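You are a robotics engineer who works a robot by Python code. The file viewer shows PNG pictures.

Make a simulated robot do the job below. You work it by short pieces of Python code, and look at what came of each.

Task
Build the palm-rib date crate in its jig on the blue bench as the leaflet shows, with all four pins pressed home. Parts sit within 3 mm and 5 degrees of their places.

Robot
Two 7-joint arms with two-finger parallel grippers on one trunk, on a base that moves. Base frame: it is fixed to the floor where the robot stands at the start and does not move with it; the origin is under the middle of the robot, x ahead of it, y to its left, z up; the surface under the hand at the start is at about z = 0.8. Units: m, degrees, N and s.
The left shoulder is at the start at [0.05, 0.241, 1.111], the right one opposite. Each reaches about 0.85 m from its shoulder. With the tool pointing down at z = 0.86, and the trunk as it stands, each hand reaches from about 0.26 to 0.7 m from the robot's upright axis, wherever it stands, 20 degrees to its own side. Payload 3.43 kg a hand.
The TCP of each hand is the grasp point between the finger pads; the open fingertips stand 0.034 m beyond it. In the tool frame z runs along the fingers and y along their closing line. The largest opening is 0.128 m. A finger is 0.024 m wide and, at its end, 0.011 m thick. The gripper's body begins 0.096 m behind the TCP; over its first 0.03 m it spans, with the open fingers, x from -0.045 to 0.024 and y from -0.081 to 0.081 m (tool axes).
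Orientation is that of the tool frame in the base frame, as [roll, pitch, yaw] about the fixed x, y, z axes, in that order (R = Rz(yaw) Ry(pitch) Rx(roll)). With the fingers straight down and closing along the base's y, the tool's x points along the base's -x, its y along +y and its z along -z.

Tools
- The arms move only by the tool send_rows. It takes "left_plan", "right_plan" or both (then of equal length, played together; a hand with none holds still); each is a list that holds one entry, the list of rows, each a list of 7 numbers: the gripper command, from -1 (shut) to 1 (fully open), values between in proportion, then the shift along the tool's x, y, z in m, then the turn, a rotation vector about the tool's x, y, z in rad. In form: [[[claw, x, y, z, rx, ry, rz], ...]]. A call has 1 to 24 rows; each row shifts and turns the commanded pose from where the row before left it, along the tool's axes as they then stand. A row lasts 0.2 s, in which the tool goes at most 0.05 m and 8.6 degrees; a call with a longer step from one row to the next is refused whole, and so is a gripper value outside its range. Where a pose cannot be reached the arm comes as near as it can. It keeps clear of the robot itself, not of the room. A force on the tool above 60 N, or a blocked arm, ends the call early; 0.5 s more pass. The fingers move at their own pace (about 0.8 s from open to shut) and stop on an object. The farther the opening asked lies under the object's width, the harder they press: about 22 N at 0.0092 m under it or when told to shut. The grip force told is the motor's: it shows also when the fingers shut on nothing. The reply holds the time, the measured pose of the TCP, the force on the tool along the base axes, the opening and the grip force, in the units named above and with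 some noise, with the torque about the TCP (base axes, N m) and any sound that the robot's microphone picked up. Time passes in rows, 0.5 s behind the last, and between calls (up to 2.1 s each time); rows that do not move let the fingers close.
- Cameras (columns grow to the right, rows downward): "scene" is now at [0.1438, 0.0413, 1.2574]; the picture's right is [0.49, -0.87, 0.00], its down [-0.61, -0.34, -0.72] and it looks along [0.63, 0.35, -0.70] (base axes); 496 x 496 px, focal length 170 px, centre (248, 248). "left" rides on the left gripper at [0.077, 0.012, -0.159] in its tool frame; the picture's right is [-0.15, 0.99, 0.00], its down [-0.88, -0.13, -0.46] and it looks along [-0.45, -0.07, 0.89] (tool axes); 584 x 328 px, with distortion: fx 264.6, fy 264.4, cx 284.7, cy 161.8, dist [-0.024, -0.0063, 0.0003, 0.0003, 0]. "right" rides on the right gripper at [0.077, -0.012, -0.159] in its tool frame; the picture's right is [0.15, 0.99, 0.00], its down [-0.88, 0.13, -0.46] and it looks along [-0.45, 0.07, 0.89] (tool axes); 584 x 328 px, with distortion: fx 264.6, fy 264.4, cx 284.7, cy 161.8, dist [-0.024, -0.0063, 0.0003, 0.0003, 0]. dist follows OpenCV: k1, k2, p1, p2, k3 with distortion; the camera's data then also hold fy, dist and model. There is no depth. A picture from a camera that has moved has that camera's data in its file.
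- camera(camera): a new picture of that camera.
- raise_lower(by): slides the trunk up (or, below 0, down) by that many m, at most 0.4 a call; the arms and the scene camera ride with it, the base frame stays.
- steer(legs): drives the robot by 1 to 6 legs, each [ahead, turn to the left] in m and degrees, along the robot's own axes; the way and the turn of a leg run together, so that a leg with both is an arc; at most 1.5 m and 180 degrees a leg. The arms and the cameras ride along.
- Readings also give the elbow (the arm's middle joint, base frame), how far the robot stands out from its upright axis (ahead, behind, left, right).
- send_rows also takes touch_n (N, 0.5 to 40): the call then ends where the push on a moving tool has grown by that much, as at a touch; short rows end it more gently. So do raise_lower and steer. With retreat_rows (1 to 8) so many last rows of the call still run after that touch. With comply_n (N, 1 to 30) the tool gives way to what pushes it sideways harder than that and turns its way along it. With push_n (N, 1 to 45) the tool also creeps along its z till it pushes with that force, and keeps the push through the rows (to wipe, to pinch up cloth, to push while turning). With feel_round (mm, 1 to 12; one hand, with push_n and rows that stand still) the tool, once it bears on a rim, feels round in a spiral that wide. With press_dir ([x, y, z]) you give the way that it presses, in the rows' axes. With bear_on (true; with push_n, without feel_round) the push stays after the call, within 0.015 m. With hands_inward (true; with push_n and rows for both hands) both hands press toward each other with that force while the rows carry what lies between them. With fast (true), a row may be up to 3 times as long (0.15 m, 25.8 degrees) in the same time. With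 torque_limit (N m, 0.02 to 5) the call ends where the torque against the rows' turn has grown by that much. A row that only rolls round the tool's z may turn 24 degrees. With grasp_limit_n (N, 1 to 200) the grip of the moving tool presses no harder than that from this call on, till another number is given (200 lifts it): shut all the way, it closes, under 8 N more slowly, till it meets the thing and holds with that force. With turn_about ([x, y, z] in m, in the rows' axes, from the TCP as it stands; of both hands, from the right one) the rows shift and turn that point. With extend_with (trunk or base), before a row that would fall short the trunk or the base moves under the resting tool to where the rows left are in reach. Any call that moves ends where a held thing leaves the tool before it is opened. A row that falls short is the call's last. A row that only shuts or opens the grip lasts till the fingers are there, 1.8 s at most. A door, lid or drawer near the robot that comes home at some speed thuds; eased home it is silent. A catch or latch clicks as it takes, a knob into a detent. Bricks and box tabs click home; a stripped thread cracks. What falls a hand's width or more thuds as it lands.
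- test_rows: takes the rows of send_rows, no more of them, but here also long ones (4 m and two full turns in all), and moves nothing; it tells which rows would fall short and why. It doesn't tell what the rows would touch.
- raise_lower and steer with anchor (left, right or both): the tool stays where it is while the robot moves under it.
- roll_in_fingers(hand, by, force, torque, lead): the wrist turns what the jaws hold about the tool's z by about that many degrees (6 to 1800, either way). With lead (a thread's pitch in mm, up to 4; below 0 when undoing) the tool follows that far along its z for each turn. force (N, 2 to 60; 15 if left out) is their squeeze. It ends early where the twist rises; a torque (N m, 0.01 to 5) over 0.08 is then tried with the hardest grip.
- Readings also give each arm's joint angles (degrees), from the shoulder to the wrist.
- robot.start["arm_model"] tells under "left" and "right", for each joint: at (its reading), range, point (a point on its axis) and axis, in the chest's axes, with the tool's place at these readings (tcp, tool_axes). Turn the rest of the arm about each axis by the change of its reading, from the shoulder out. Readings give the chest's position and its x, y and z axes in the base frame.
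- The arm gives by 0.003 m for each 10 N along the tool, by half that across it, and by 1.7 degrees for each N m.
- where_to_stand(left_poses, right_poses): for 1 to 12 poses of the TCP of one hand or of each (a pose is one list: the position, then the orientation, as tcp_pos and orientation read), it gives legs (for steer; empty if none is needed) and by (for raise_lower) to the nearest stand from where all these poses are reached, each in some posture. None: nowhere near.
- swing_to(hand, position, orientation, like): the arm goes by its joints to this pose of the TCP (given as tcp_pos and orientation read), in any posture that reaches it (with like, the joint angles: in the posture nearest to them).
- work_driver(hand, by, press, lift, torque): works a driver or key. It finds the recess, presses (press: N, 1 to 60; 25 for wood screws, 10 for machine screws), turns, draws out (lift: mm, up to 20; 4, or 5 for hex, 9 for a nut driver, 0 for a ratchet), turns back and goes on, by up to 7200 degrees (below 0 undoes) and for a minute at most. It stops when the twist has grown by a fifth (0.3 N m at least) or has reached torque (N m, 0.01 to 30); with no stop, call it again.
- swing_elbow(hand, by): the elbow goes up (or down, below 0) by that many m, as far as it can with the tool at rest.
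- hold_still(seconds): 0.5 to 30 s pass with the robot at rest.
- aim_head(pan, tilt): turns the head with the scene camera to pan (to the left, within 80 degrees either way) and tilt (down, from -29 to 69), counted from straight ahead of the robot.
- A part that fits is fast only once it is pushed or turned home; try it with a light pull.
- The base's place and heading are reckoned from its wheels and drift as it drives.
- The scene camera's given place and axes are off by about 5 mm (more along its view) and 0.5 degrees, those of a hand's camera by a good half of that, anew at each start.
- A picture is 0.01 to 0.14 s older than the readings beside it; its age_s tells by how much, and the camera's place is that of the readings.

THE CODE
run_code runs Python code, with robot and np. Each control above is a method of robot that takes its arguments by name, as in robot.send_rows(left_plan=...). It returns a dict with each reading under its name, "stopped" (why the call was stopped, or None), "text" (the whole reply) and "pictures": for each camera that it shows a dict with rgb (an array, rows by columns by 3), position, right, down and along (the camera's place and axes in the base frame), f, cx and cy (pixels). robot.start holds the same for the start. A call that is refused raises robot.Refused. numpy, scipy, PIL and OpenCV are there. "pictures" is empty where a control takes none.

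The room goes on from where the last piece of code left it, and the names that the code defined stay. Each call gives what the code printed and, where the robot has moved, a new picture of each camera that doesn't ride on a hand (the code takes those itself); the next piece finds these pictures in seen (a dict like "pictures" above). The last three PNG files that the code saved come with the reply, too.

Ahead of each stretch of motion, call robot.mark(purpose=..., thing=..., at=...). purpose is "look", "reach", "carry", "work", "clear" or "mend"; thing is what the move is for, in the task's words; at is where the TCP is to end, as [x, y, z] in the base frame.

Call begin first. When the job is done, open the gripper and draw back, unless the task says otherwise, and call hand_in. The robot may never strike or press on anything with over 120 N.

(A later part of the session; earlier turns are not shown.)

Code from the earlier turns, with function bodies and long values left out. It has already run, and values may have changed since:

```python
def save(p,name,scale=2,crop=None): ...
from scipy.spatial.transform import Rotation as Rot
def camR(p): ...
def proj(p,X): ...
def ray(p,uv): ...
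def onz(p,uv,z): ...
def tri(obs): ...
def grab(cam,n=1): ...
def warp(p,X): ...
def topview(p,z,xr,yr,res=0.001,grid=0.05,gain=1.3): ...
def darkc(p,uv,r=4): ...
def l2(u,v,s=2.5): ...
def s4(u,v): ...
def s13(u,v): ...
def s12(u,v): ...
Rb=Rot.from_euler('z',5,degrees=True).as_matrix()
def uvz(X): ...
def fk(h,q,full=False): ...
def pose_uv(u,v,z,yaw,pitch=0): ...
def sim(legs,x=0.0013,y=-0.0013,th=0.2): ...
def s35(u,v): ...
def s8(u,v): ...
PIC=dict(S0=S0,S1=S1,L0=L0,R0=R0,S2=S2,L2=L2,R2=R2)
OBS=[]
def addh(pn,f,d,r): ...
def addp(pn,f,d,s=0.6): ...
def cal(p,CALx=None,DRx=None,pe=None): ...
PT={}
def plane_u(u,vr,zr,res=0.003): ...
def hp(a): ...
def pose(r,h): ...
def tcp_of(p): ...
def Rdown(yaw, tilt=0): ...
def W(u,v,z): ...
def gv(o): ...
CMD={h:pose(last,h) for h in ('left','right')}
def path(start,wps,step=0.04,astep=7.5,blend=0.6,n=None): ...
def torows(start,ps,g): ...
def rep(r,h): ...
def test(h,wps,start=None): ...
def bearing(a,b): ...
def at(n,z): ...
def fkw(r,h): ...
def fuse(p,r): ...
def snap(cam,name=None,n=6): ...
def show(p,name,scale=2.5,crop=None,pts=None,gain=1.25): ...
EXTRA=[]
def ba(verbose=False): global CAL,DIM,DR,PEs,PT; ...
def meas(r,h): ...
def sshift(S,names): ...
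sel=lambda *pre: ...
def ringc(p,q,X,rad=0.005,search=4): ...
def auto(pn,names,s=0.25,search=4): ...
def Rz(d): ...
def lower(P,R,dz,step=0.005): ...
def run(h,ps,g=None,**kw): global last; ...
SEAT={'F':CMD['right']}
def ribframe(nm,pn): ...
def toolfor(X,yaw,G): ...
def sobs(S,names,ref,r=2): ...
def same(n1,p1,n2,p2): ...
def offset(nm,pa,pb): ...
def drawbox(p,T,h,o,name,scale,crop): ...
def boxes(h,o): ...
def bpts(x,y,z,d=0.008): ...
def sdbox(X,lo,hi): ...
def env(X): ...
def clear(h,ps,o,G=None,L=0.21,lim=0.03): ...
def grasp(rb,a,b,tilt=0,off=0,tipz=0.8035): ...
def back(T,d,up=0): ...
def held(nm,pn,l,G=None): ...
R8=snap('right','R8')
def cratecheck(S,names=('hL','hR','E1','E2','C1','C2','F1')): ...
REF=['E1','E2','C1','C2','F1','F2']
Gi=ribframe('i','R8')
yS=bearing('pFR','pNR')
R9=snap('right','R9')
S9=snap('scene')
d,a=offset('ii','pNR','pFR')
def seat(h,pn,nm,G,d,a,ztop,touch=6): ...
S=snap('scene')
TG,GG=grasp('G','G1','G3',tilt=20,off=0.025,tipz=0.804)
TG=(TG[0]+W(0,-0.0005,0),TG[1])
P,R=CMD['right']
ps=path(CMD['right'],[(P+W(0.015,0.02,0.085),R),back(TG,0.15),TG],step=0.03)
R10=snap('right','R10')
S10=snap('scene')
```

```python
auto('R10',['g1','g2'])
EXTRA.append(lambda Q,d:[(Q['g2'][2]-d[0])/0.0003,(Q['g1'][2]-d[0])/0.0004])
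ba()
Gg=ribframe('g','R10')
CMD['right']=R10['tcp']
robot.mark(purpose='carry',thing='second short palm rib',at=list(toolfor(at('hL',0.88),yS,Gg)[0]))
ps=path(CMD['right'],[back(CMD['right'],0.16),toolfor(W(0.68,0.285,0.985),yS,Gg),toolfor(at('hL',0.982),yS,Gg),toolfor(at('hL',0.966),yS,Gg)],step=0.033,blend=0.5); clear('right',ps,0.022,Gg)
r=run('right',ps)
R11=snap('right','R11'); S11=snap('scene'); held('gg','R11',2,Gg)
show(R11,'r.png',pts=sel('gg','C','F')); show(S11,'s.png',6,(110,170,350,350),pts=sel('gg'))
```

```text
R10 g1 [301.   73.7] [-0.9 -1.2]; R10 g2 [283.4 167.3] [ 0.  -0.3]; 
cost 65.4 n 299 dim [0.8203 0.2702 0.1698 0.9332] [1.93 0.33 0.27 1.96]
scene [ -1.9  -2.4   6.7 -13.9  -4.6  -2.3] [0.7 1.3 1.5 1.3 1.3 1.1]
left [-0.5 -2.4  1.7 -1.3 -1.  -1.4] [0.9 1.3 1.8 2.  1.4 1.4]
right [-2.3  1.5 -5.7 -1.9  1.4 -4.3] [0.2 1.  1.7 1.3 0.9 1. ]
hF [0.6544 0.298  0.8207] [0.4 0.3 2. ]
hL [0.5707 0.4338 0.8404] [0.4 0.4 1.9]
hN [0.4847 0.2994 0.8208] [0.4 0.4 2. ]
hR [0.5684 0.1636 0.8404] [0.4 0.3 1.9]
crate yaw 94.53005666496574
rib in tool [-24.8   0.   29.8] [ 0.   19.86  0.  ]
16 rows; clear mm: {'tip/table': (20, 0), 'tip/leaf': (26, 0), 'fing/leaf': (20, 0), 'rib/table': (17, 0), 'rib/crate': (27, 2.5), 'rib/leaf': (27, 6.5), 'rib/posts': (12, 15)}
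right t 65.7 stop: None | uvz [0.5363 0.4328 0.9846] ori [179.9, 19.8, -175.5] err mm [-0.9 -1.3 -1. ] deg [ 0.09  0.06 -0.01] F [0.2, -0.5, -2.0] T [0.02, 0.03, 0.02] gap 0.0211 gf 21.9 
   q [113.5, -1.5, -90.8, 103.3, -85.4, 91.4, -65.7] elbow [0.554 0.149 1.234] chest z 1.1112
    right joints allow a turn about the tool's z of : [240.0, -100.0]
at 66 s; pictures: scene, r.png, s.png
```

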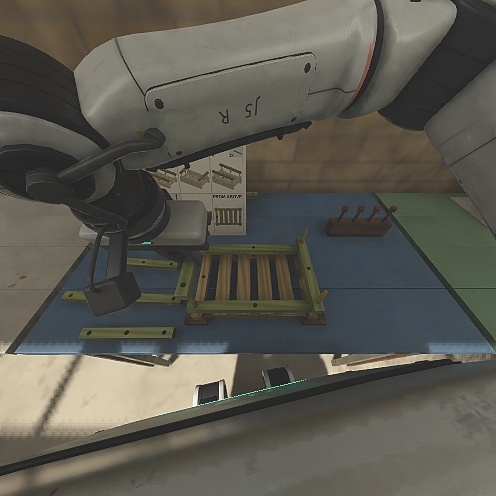

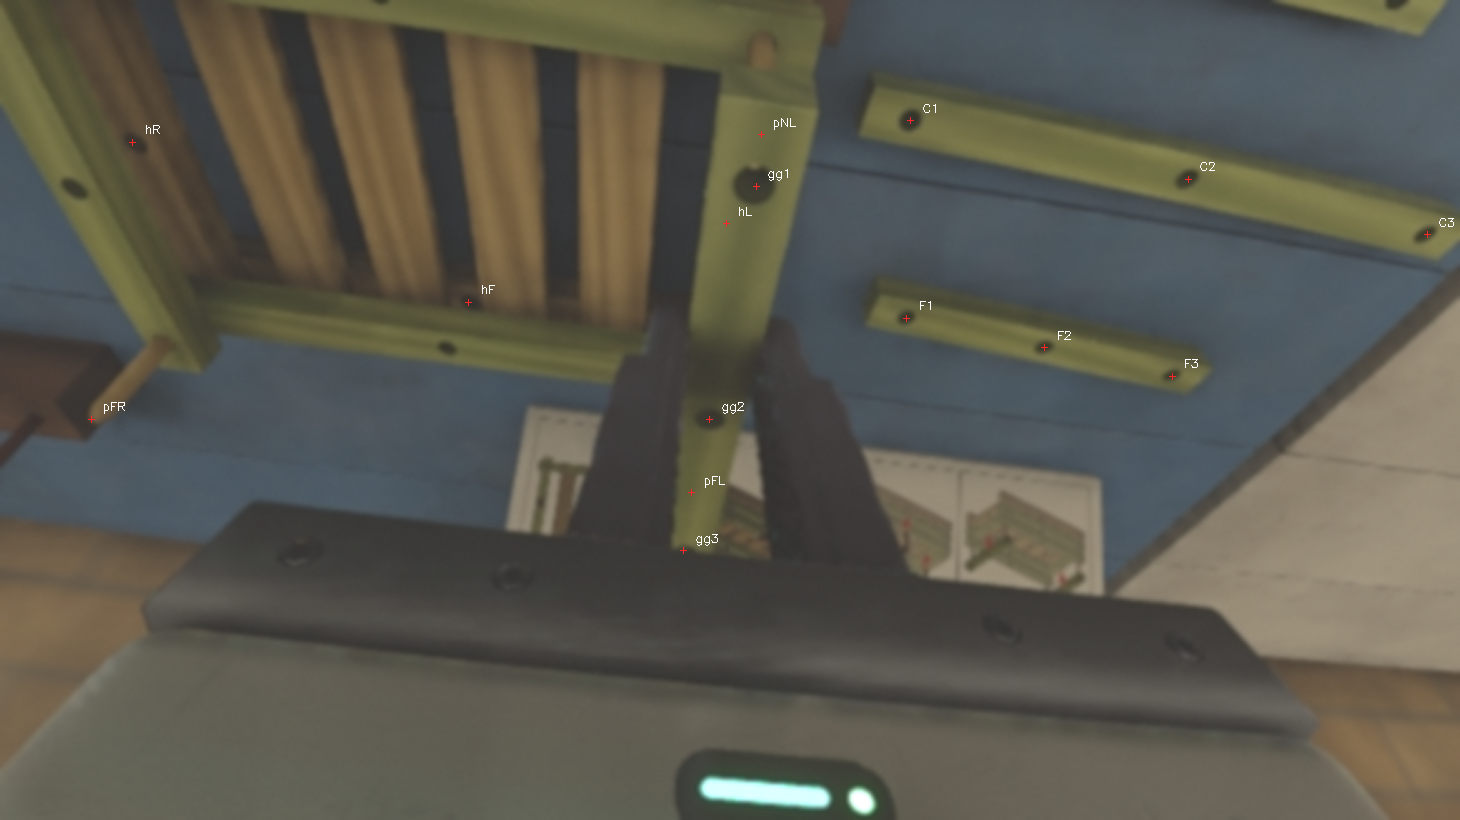

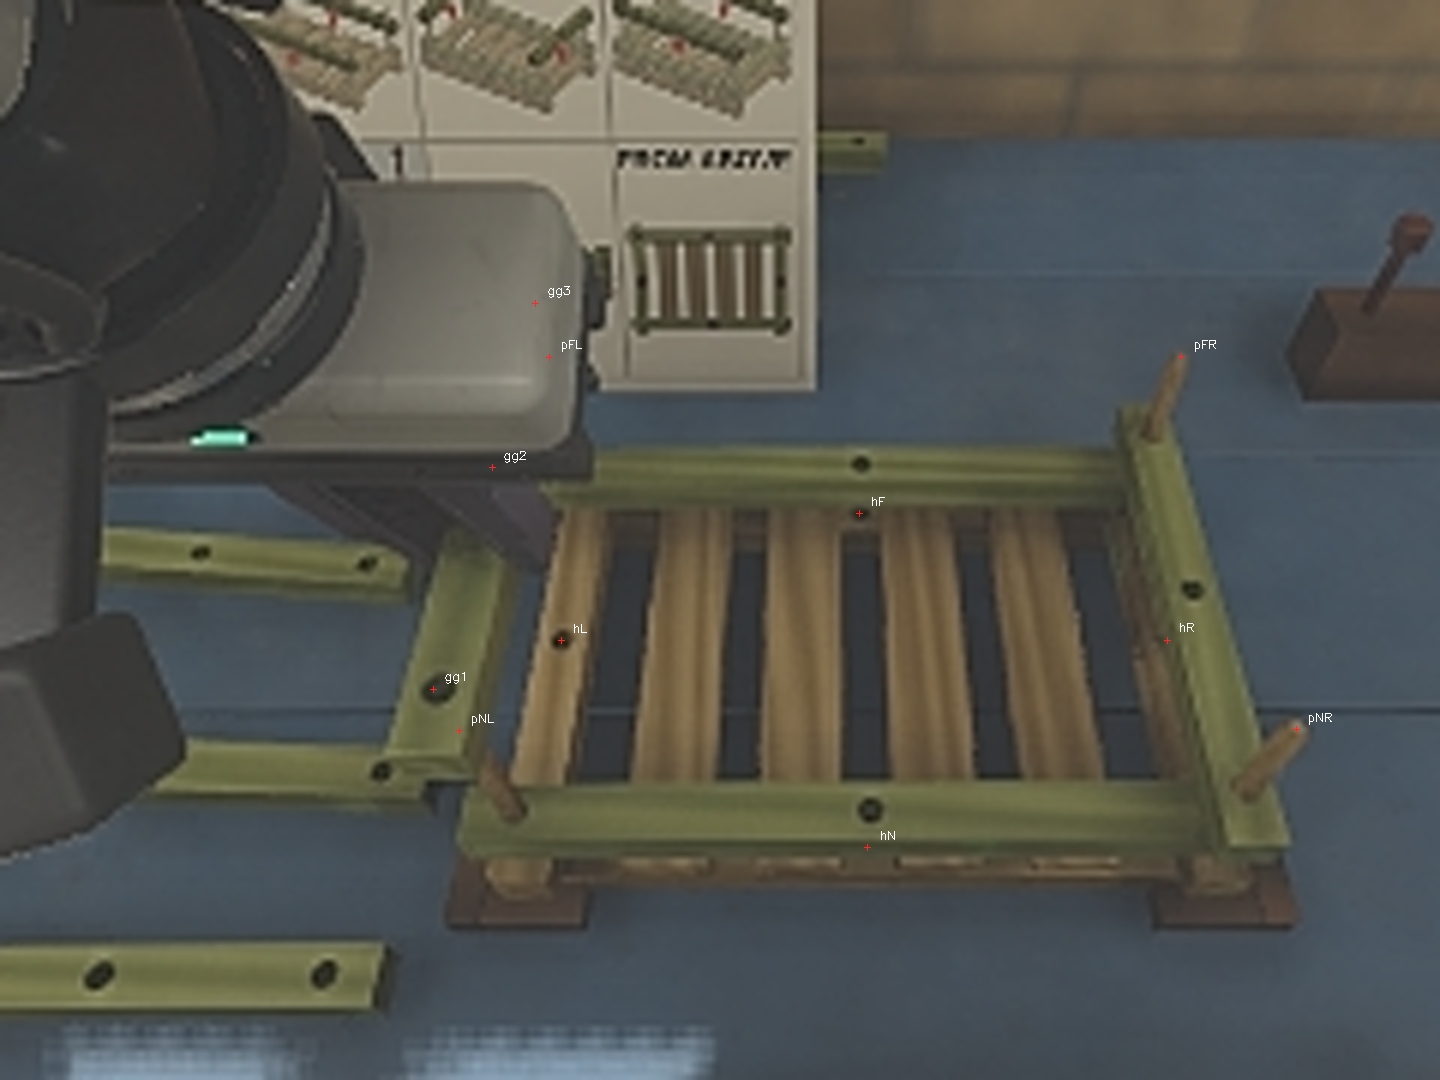

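```python
auto('R11',['C1','C2','F1','F2','F3','gg1'],search=2.5); same('g','R10','gg','R11'); sobs(S11,['gg1'],['E1','E2','F1','F2'])
ba(); d,a=offset('gg','pNL','pFL')
r=seat('right','R11','gg',Gg,d+W(0.0002,0.0004,0),a,PT['hR'][2]+0.04)
S=snap('scene'); show(S,'s.png',6,(110,170,350,350),pts={}); show(snap('right'),'r.png',pts={})
```

```text
R11 C1 [363.7  47.7] [-0.2 -0. ]; R11 C2 [474.3  71.1] [-0.4 -0.1]; R11 F1 [362.  126.5] [-0.2 -0.3]; R11 F2 [417.1 138.4] [-0.2 -0.3]; R11 F3 [468.2 149.6] [-0.3 -0.3]; R11 gg1 [301.2  74. ] [-0.8 -0. ]; 
slip px [ 0.1 -0. ]
scene shift [-0.1   0.01] [-0.     -0.0001 -0.0001]
gg1 [0.6  0.05]
cost 67.7 n 314 dim [0.8202 0.2702 0.1698 0.9331] [1.44 0.31 0.25 1.49]
scene [ -2.3  -2.5   6.8 -13.8  -5.2  -2.6] [0.7 1.  1.2 1.3 1.3 1.1]
left [-0.4 -2.2  2.  -1.4 -0.7 -1.8] [0.8 1.1 1.5 1.9 1.3 1.4]
right [-2.2  1.4 -5.6 -1.7  1.6 -4.8] [0.2 0.8 1.3 1.2 0.9 0.9]
hF [0.6544 0.2981 0.8206] [0.4 0.3 1.5]
hL [0.5707 0.4339 0.8403] [0.4 0.3 1.5]
hN [0.4847 0.2995 0.8207] [0.4 0.3 1.5]
hR [0.5684 0.1637 0.8403] [0.4 0.3 1.5]
crate yaw 94.50602190687654
gg1 pNL [-0.9 -2.  30.9]
gg3 pFL [-0.9 -1.5 31.9]
corr [0.9 1.7 0. ] -0.15
right t 69.7 stop: None | uvz [0.538  0.435  0.8994] ori [180.0, 19.8, -175.4] err mm [1.1 0.3 0.7] deg [0.   0.06 0.19] F [0.2, -0.4, -0.1] T [-0.01, -0.06, -0.03] gap 0.0211 gf 22.0 
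   q [106.0, -3.8, -100.0, 105.5, -94.9, 84.7, -60.5] elbow [0.567 0.166 1.194] chest z 1.1112
    right joints allow a turn about the tool's z of : [240.0, -110.0]
at 70 s; pictures: scene, s.png, r.png
```

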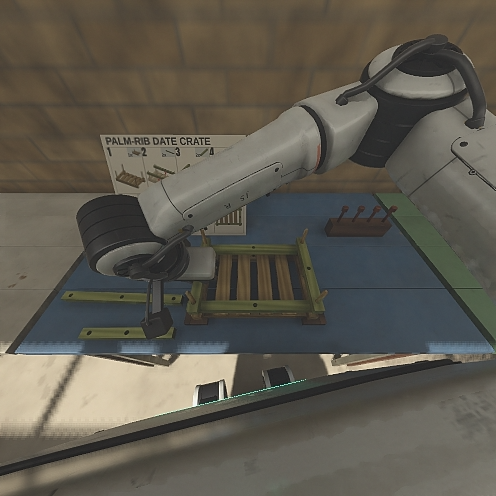

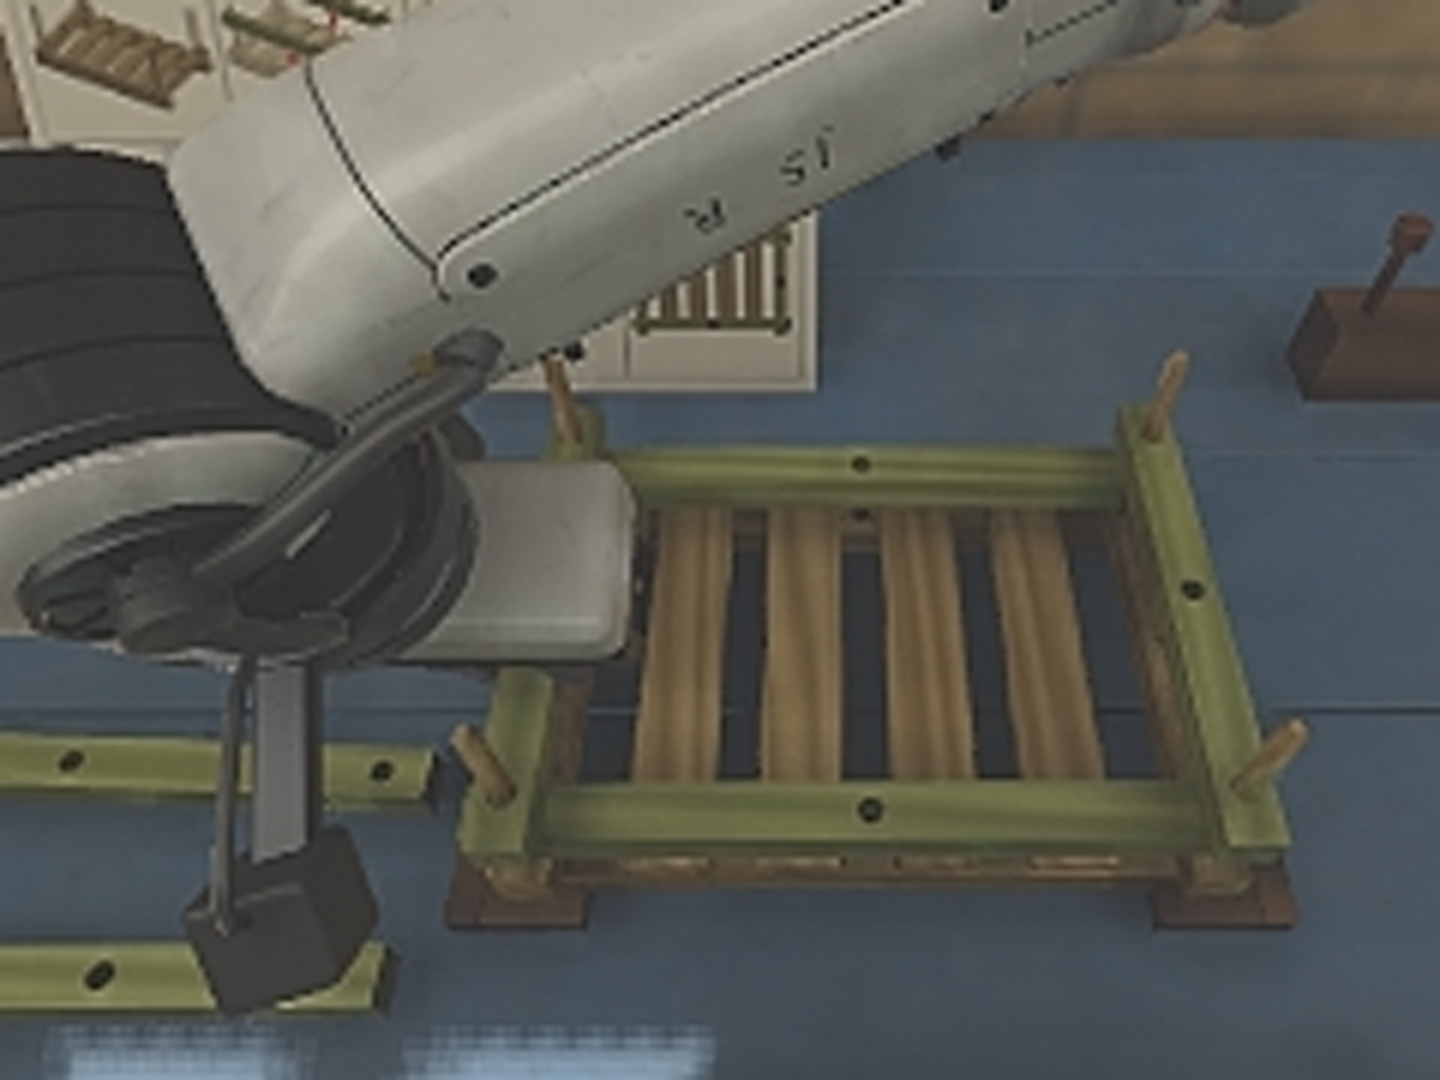

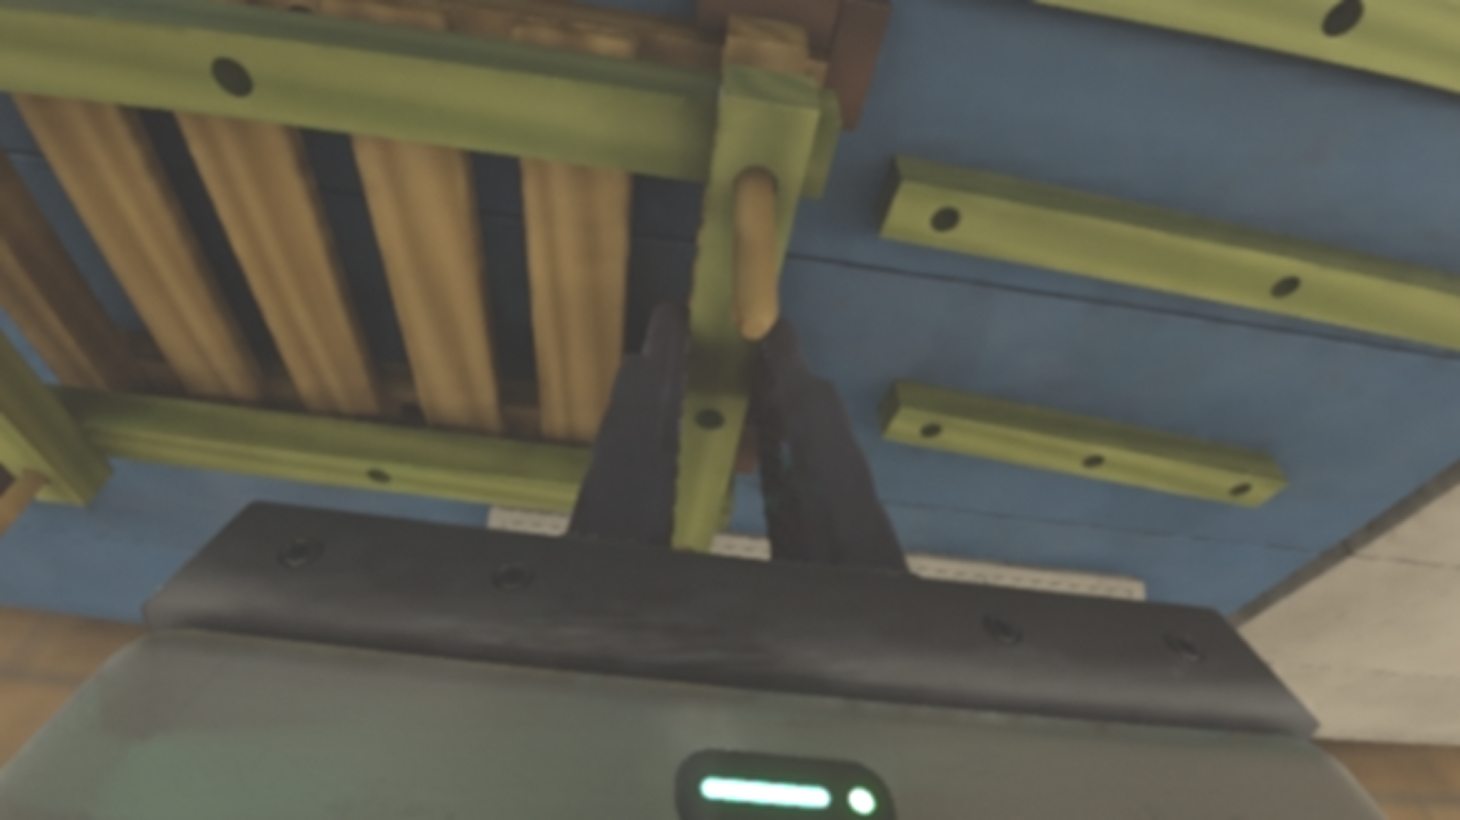

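```python
SEAT['L']=CMD['right']
CP=np.array([-0.010,0,0.034])
def tipat(u,v,z,phi,tau):
    R=Rdown(5+phi,-tau); return W(u,v,z)-R@CP,R
from scipy.interpolate import splprep,splev
def tract(pts,Lr=0.21,n=200):
    tck,_=splprep(np.array(pts).T,s=0,k=3); X=np.array(splev(np.linspace(0,1,n),tck)).T
    B=X[0]+[0,Lr]; D=[]
    for x in X:
        d=(B-x)/np.linalg.norm(B-x); B=x+Lr*d; D.append(d)
    D=np.array(D); K=np.array([0.946,0.318])
    s=np.clip(((K-X)*D).sum(1),-0.012,0.298); cw=np.linalg.norm(X+s[:,None]*D-K,axis=1)-0.012
    print('wedge',round(cw.min(),4),'wall',round(1.02-0.012-(X+0.298*D)[:,0].max(),4),'centre',np.round(X[-1]+0.143*D[-1],3),'tail',np.round(X[-1]+0.298*D[-1],3),'psi',np.degrees(np.arctan2(D[-1,0],D[-1,1])))
    return X,np.degrees(np.arctan2(D[:,0],D[:,1]))
for pts in ([(0.986,0.283),(0.984,0.2),(0.965,0.12),(0.91,0.065),(0.84,0.05)],[(0.986,0.283),(0.985,0.2),(0.97,0.12),(0.925,0.055),(0.85,0.02)],[(0.986,0.283),(0.985,0.2),(0.972,0.12),(0.93,0.06),(0.835,0.035)]):
    X,psi=tract(pts)
dr=[tipat(*X[i],0.82,40-psi[i],42-24*i/199) for i in range(0,200,11)]
clear('right',dr,0.0)
P,R=CMD['right']
p0=[(P,R)]+path((P,R),[(P+[0,0,0.05],R)])
T0=tipat(0.986,0.283,0.838,40,42)
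p1=path(p0[-1],[(W(0.56,0.40,0.995),Rdown(175,18)),(W(0.74,0.20,0.995),Rdown(100,0)@Rot.from_euler('x',-15,degrees=True).as_matrix()),back(T0,0.06,0.03),T0],step=0.04,astep=7.8); clear('right',p1,0.0)
print([uvz(p[1][:,2]) for p in p1[::3]])
test('right',[p0[-1]]+p1[::2]+[T0]+dr[::3])
```

```text
wedge 0.0234 wall 0.0066 centre [0.917 0.17 ] tail [1.001 0.301] psi 32.78682811959101
wedge 0.0247 wall 0.0123 centre [0.92  0.145] tail [0.996 0.28 ] psi 29.26138623332737
wedge 0.0251 wall 0.0051 centre [0.916 0.153] tail [1.003 0.281] psi 34.29835769843492
19 rows; clear mm: {'tip/wall': (13, 4), 'tip/table': (19, 0), 'fing/wall': (23, 5), 'tip/leaf': (29, 0), 'fing/leaf': (25, 0), 'body/leaf': (23, 0), 'body/wall': (27, 6), 'box/pins': (24, 16.5), 'body/pins': (22, 17.5), 'fing/pins': (23, 18)}
24 rows; clear mm: {'tip/wall': (13, 23), 'tip/leaf': (29, 22.5), 'fing/leaf': (25, 23), 'body/leaf': (23, 23), 'fing/wall': (25, 23)}
[array([ 0.328, -0.02 , -0.944]), array([ 0.289, -0.045, -0.956]), array([ 0.269, -0.025, -0.963]), array([ 0.259,  0.002, -0.966]), array([ 0.266,  0.074, -0.961]), array([ 0.327,  0.247, -0.912]), array([ 0.43 ,  0.378, -0.82 ]), array([ 0.512,  0.43 , -0.744])]
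every row is in reach
at 70 s; pictures: scene
```

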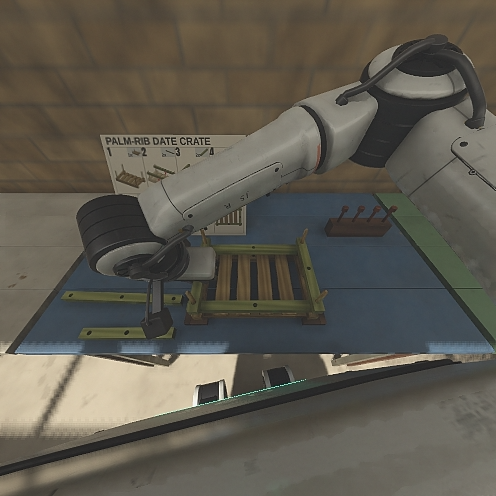

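```python
robot.mark(purpose='clear',thing='second short palm rib',at=list(P+[0,0,0.05]))
r=run('right',p0,gv(0.04))
robot.mark(purpose='reach',thing='long palm rib behind the leaflet',at=list(tipat(0.986,0.283,0.82,40,42)[0]))
T0=tipat(0.984,0.281,0.838,40,42)
p1=path(CMD['right'],[(W(0.56,0.40,0.995),Rdown(175,18)),(W(0.74,0.20,0.995),Rdown(100,0)@Rot.from_euler('x',-15,degrees=True).as_matrix()),back(T0,0.06,0.03),T0],step=0.04,astep=7.8)
r=run('right',p1,[gv(0.04)]*2+[-1]*(len(p1)-2))
R12=snap('right','R12'); S12=snap('scene')
show(R12,'r.png',pts={'D1':PT['D1'],'lRR':PT['lRR'],'cp':R12['tcp'][0]+R12['tcp'][1]@CP},gain=1.6); show(S12,'s.png',6,(150,130,380,330),pts={})
```

```text
right t 71.4 stop: None | uvz [0.5362 0.4348 0.9495] ori [180.0, 19.8, -175.4] err mm [-1.4  0.2  0. ] deg [-0.03 -0.    0.02] F [-0.4, -0.5, -0.2] T [0.01, -0.02, 0.02] gap 0.0401 gf 0.0 
   q [110.3, -2.7, -94.3, 104.4, -89.4, 88.8, -63.5] elbow [0.563 0.154 1.213] chest z 1.1112
    right joints allow a turn about the tool's z of : [240.0, -100.0]
right t 76.6 stop: None | uvz [0.9726 0.2717 0.8691] ori [-179.9, -42.3, 44.9] err mm [ 0.3  0.5 -0.9] deg [ 0.25 -0.18 -0.03] F [0.5, 0.1, -0.3] T [-0.02, -0.02, 0.02] gap 0.0 gf 16.7 
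   q [82.9, 22.0, -88.7, 44.4, -86.0, 42.5, -11.3] elbow [0.584 0.029 1.078] chest z 1.1112
    right joints allow a turn about the tool's z of : [180.0, -160.0]
at 77 s; pictures: scene, r.png, s.png
```

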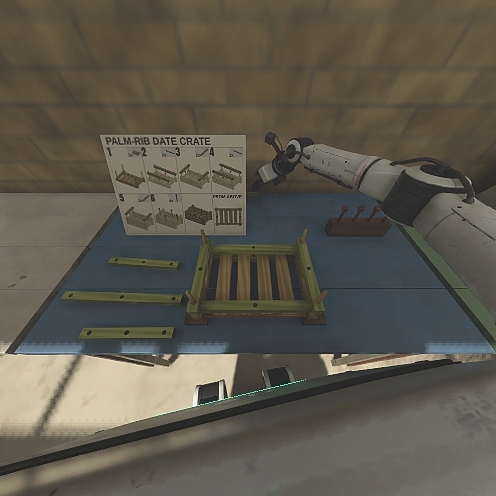

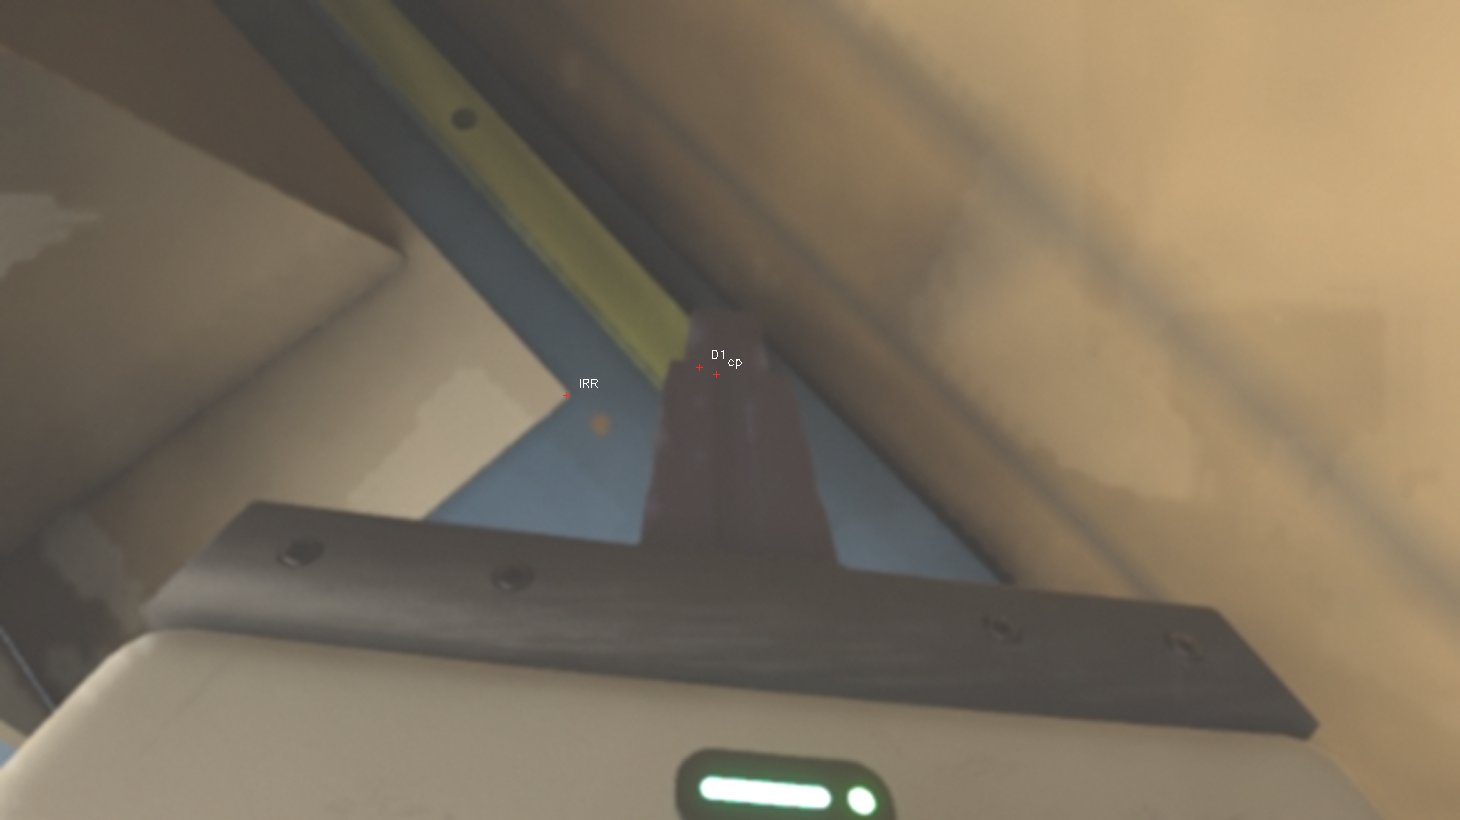

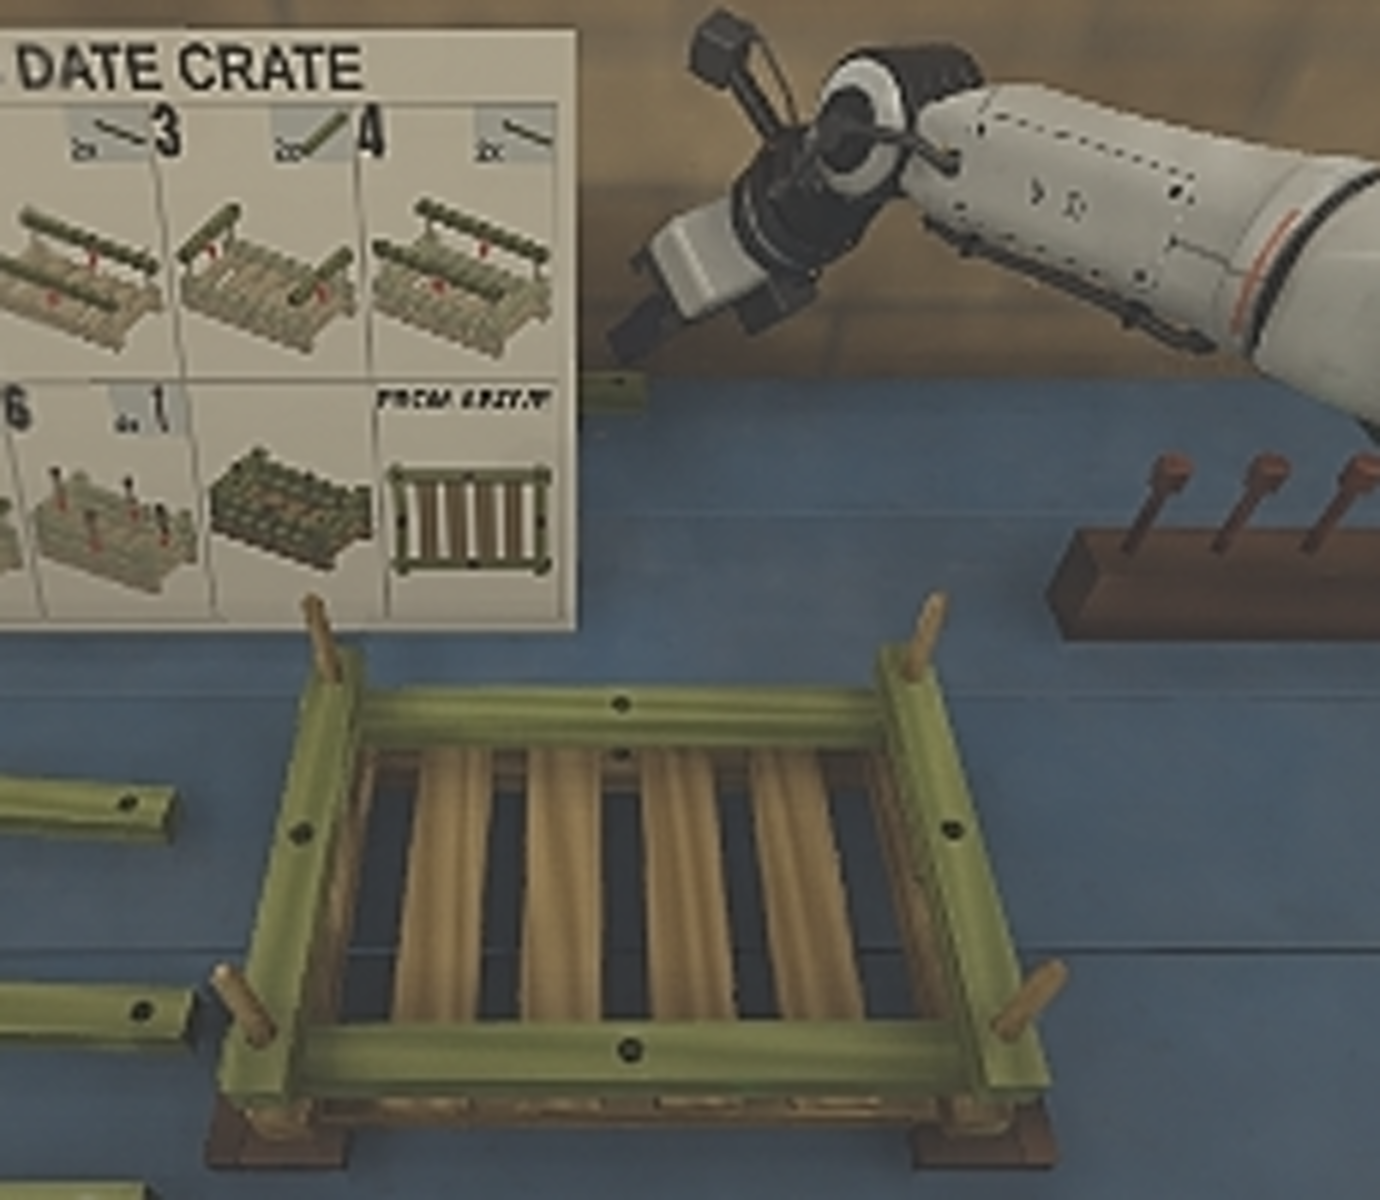

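```python
q=cal(R12); X=onz(q,l2(463,118),DIM[0]); D2=onz(q,ringc(R12,q,X),DIM[0]); print('D2',D2@Rb,'D1',PT['D1']@Rb,[uvz(onz(q,l2(*x),DIM[0])) for x in ((388,0),(690,318),(315,0),(655,385))])
CMD['right']=R12['tcp']
robot.mark(purpose='reach',thing='long palm rib behind the leaflet',at=list(tipat(0.985,0.289,0.82,40,42)[0]))
T1=tipat(0.985,0.289,0.828,40,42)
r=run('right',path(CMD['right'],[T1],n=3)+lower(*T1,0.014,0.002),touch_n=3)
P,R=CMD['right']; print('cp',uvz(P+R@CP))
if r['stopped']:
    robot.mark(purpose='work',thing='long palm rib behind the leaflet',at=list(tipat(0.84,0.04,0.82,8,20)[0]))
    r=run('right',path((P,R),[(P+W(-0.003,-0.018,0),R)],n=4),push_n=5,press_dir=list(map(float,R.T@[0,0,-1])))
    print([l for l in r['text'].split('\n') if not l.startswith(('left','right_','chest','head','trunk','robot','stands'))])
R13=snap('right'); q=cal(R13); P,R=R13['tcp']; print('cp',uvz(P+R@CP))
show(R13,'r.png',pts={'D2':D2,'lRR':PT['lRR'],'cp':P+R@CP},gain=1.6)
```

```text
D2 [0.98870018 0.42435741 0.8202265 ] D1 [0.98617755 0.29041557 0.82026533] [array([1.001, 0.489, 0.82 ]), array([0.997, 0.306, 0.82 ]), array([0.979, 0.508, 0.82 ]), array([0.97 , 0.296, 0.82 ])]
right t 79.2 stop: stopped in row 10 (right hand): the force on the tool changed by as much as was asked; the commanded pose now lies on the row's line, as far along as the tool got | uvz [0.9747 0.2784 0.8532] ori [179.9, -41.6, 44.9] err mm [ 1.4 -0.7  7.2] deg [-0.31  0.26 -0.17] F [-0.4, 0.2, 0.5] T [0.02, 0.0, 0.0] gap 0.0 gf 16.8 
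   q [81.4, 19.0, -88.3, 39.8, -85.5, 42.0, -13.5] elbow [0.587 0.047 1.067] chest z 1.111
    right joints allow a turn about the tool's z of : [190.0, -150.0]
    stopped in row 10 (right hand) : the force on the tool changed by as much as was asked; the commanded pose now lies on the row's line, as far along as the tool got
cp [0.987 0.288 0.821]
right t 80.3 stop: None | uvz [0.9712 0.2641 0.8527] ori [179.8, -42.3, 44.9] err mm [-0.7  3.9 -0.4] deg [ 0.37 -0.52 -0.02] F [1.0, 1.5, 3.6] T [0.14, -0.05, 0.01] gap 0.0 gf 17.0 
   q [81.1, 22.4, -88.2, 43.5, -85.6, 41.3, -13.4] elbow [0.584 0.025 1.067] chest z 1.1111
    right joints allow a turn about the tool's z of : [190.0, -150.0]
['t: 80.3', "right joints allow a turn about the tool's z of: [190.0, -150.0]"]
cp [0.983 0.273 0.821]
at 80 s; pictures: scene, r.png
```

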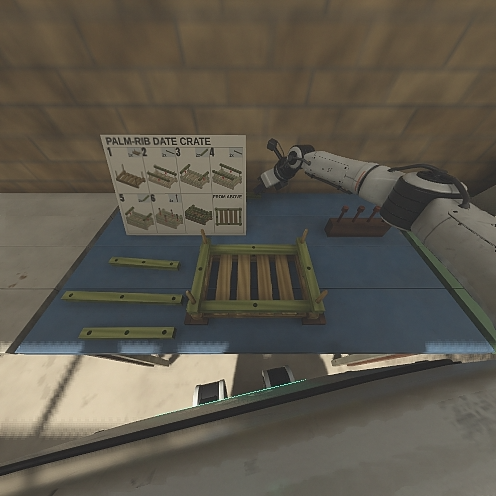

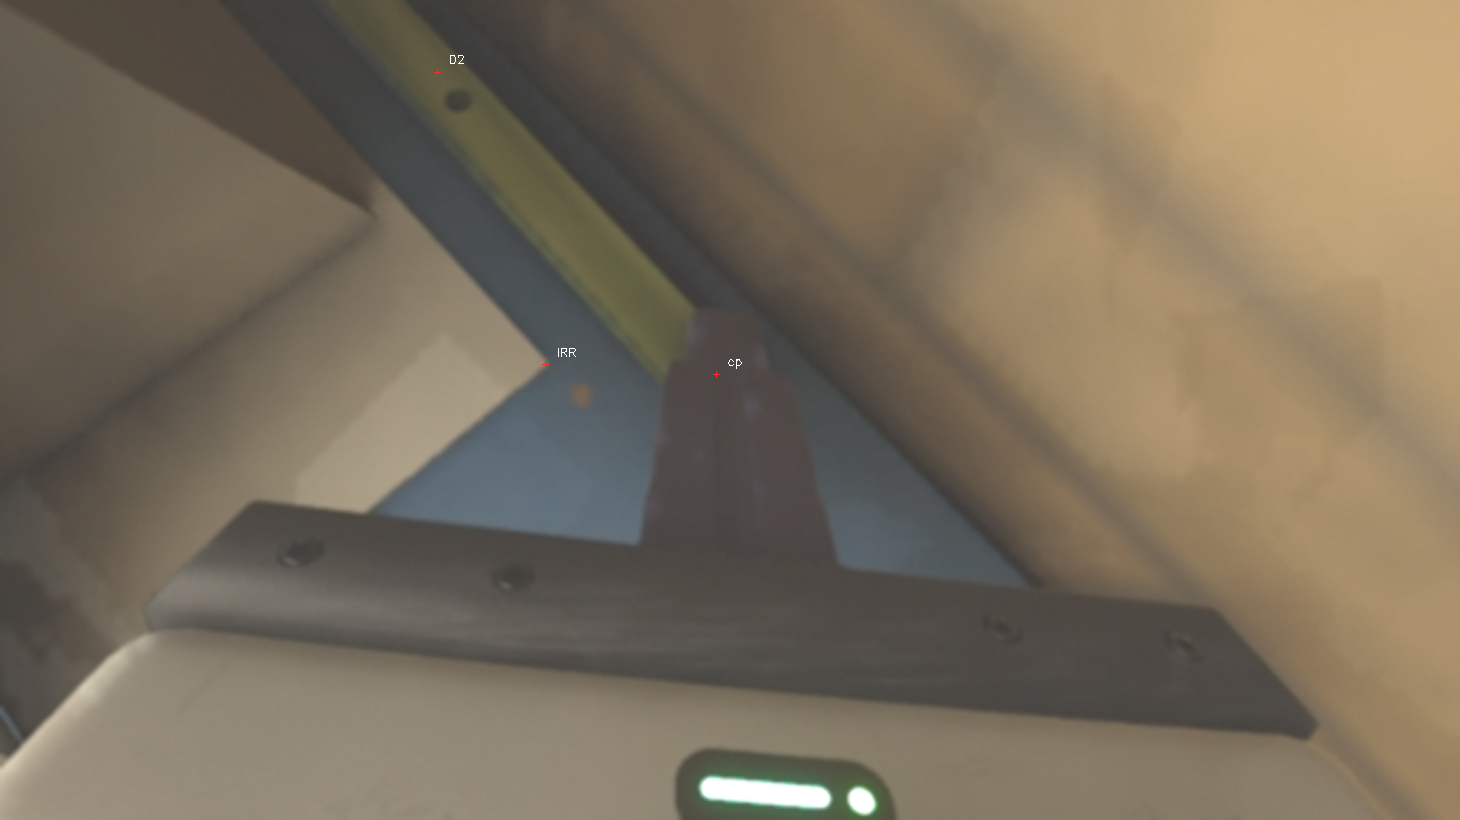

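```python
X=onz(q,l2(457,100),DIM[0]); D2b=onz(q,ringc(R13,q,X),DIM[0]); print(D2b@Rb)
P,R=CMD['right']; c0=(P+R@CP)@Rb
def tract(pts,psi0=2,Lr=0.2,n=200):
    tck,_=splprep(np.array(pts).T,s=0,k=3); X=np.array(splev(np.linspace(0,1,n),tck)).T
    B=X[0]+Lr*np.array([np.sin(np.radians(psi0)),1]); D=[]
    for x in X:
        d=(B-x)/np.linalg.norm(B-x); B=x+Lr*d; D.append(d)
    D=np.array(D); K=np.array([0.946,0.318])
    s=np.clip(((K-X)*D).sum(1),-0.017,0.293); cw=np.linalg.norm(X+s[:,None]*D-K,axis=1)-0.012
    print('wedge',round(cw.min(),4),'wall',round(1.02-0.012-(X+0.293*D)[:,0].max(),4),'centre',np.round(X[-1]+0.137*D[-1],3),'tail',np.round(X[-1]+0.293*D[-1],3),'psi',np.degrees(np.arctan2(D[-1,0],D[-1,1])))
    return X,np.degrees(np.arctan2(D[:,0],D[:,1]))
for pts in ([c0[:2],(0.971,0.21),(0.953,0.14),(0.915,0.075),(0.85,0.03)],[c0[:2],(0.970,0.21),(0.947,0.14),(0.905,0.078),(0.83,0.025)],[c0[:2],(0.970,0.21),(0.947,0.14),(0.905,0.075),(0.845,0.025)]):
    X,psi=tract(pts)
dr=[tipat(*X[i],0.82,42-psi[i],42-20*i/199) for i in range(0,200,11)]
clear('right',dr,0.0)
Tg=tipat(0.905,0.146,0.803,90-psi[-1],22)
test('right',dr[1::2]+[back(dr[-1],0,0.02),back(Tg,0,0.04),Tg,back(Tg,0.03,0.02)])
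```

```text
[0.98687435 0.40990953 0.8202265 ]
wedge 0.0181 wall 0.0131 centre [0.914 0.151] tail [0.986 0.289] psi 27.704021609025432
wedge 0.0164 wall 0.0131 centre [0.9   0.143] tail [0.979 0.277] psi 30.592860686157668
wedge 0.0164 wall 0.0131 centre [0.908 0.147] tail [0.98  0.285] psi 27.339591161951706
19 rows; clear mm: {'tip/wall': (16, 0), 'tip/table': (19, 0), 'fing/wall': (28, 0), 'box/pins': (18, 16), 'body/pins': (17, 17.5), 'fing/pins': (22, 18)}
every row is in reach
at 80 s; pictures: scene
```

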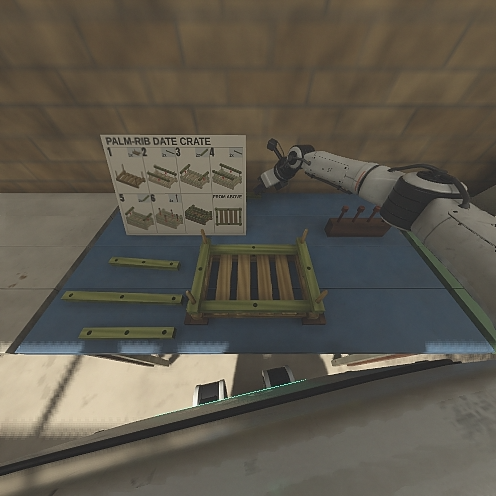

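```python
w=np.ones(24); w[[0,-1]]=0.35; w[[1,-2]]=0.7; idx=np.round(np.cumsum(w)/w.sum()*199).astype(int)
dr=[tipat(*X[i],c0[2],41.9-psi[i],42.3-24*i/199) for i in idx]; clear('right',dr,0.0)
r=run('right',dr,push_n=5,press_dir=list(map(float,Rdown(45,-33).T@[0,0,-1])))
R14=snap('right'); S14=snap('scene'); P,R=R14['tcp']; print('cp',uvz(P+R@CP))
show(R14,'r.png',pts={'lRR':PT['lRR'],'cp':P+R@CP},gain=1.4); show(S14,'s.png',7,(220,140,420,290),pts={})
```

```text
24 rows; clear mm: {'tip/wall': (17, 0), 'tip/table': (20, 0), 'fing/wall': (29, 0), 'box/pins': (25, 20), 'body/pins': (23, 22.5), 'fing/pins': (28, 23)}
right t 85.5 stop: None | uvz [0.8453 0.023  0.8557] ori [179.7, -17.9, 19.8] err mm [ 1.5 -1.7 -1. ] deg [-0.38  0.31  0.15] F [1.1, 0.2, 3.6] T [0.04, -0.03, 0.0] gap 0.0 gf 17.0 
   q [90.3, 55.8, -96.1, 77.9, -94.4, 67.3, 18.3] elbow [ 0.512 -0.134  1.115] chest z 1.1111
    right joints allow a turn about the tool's z of : [150.0, -190.0]
cp [0.846 0.023 0.821]
at 85 s; pictures: scene, r.png, s.png
```

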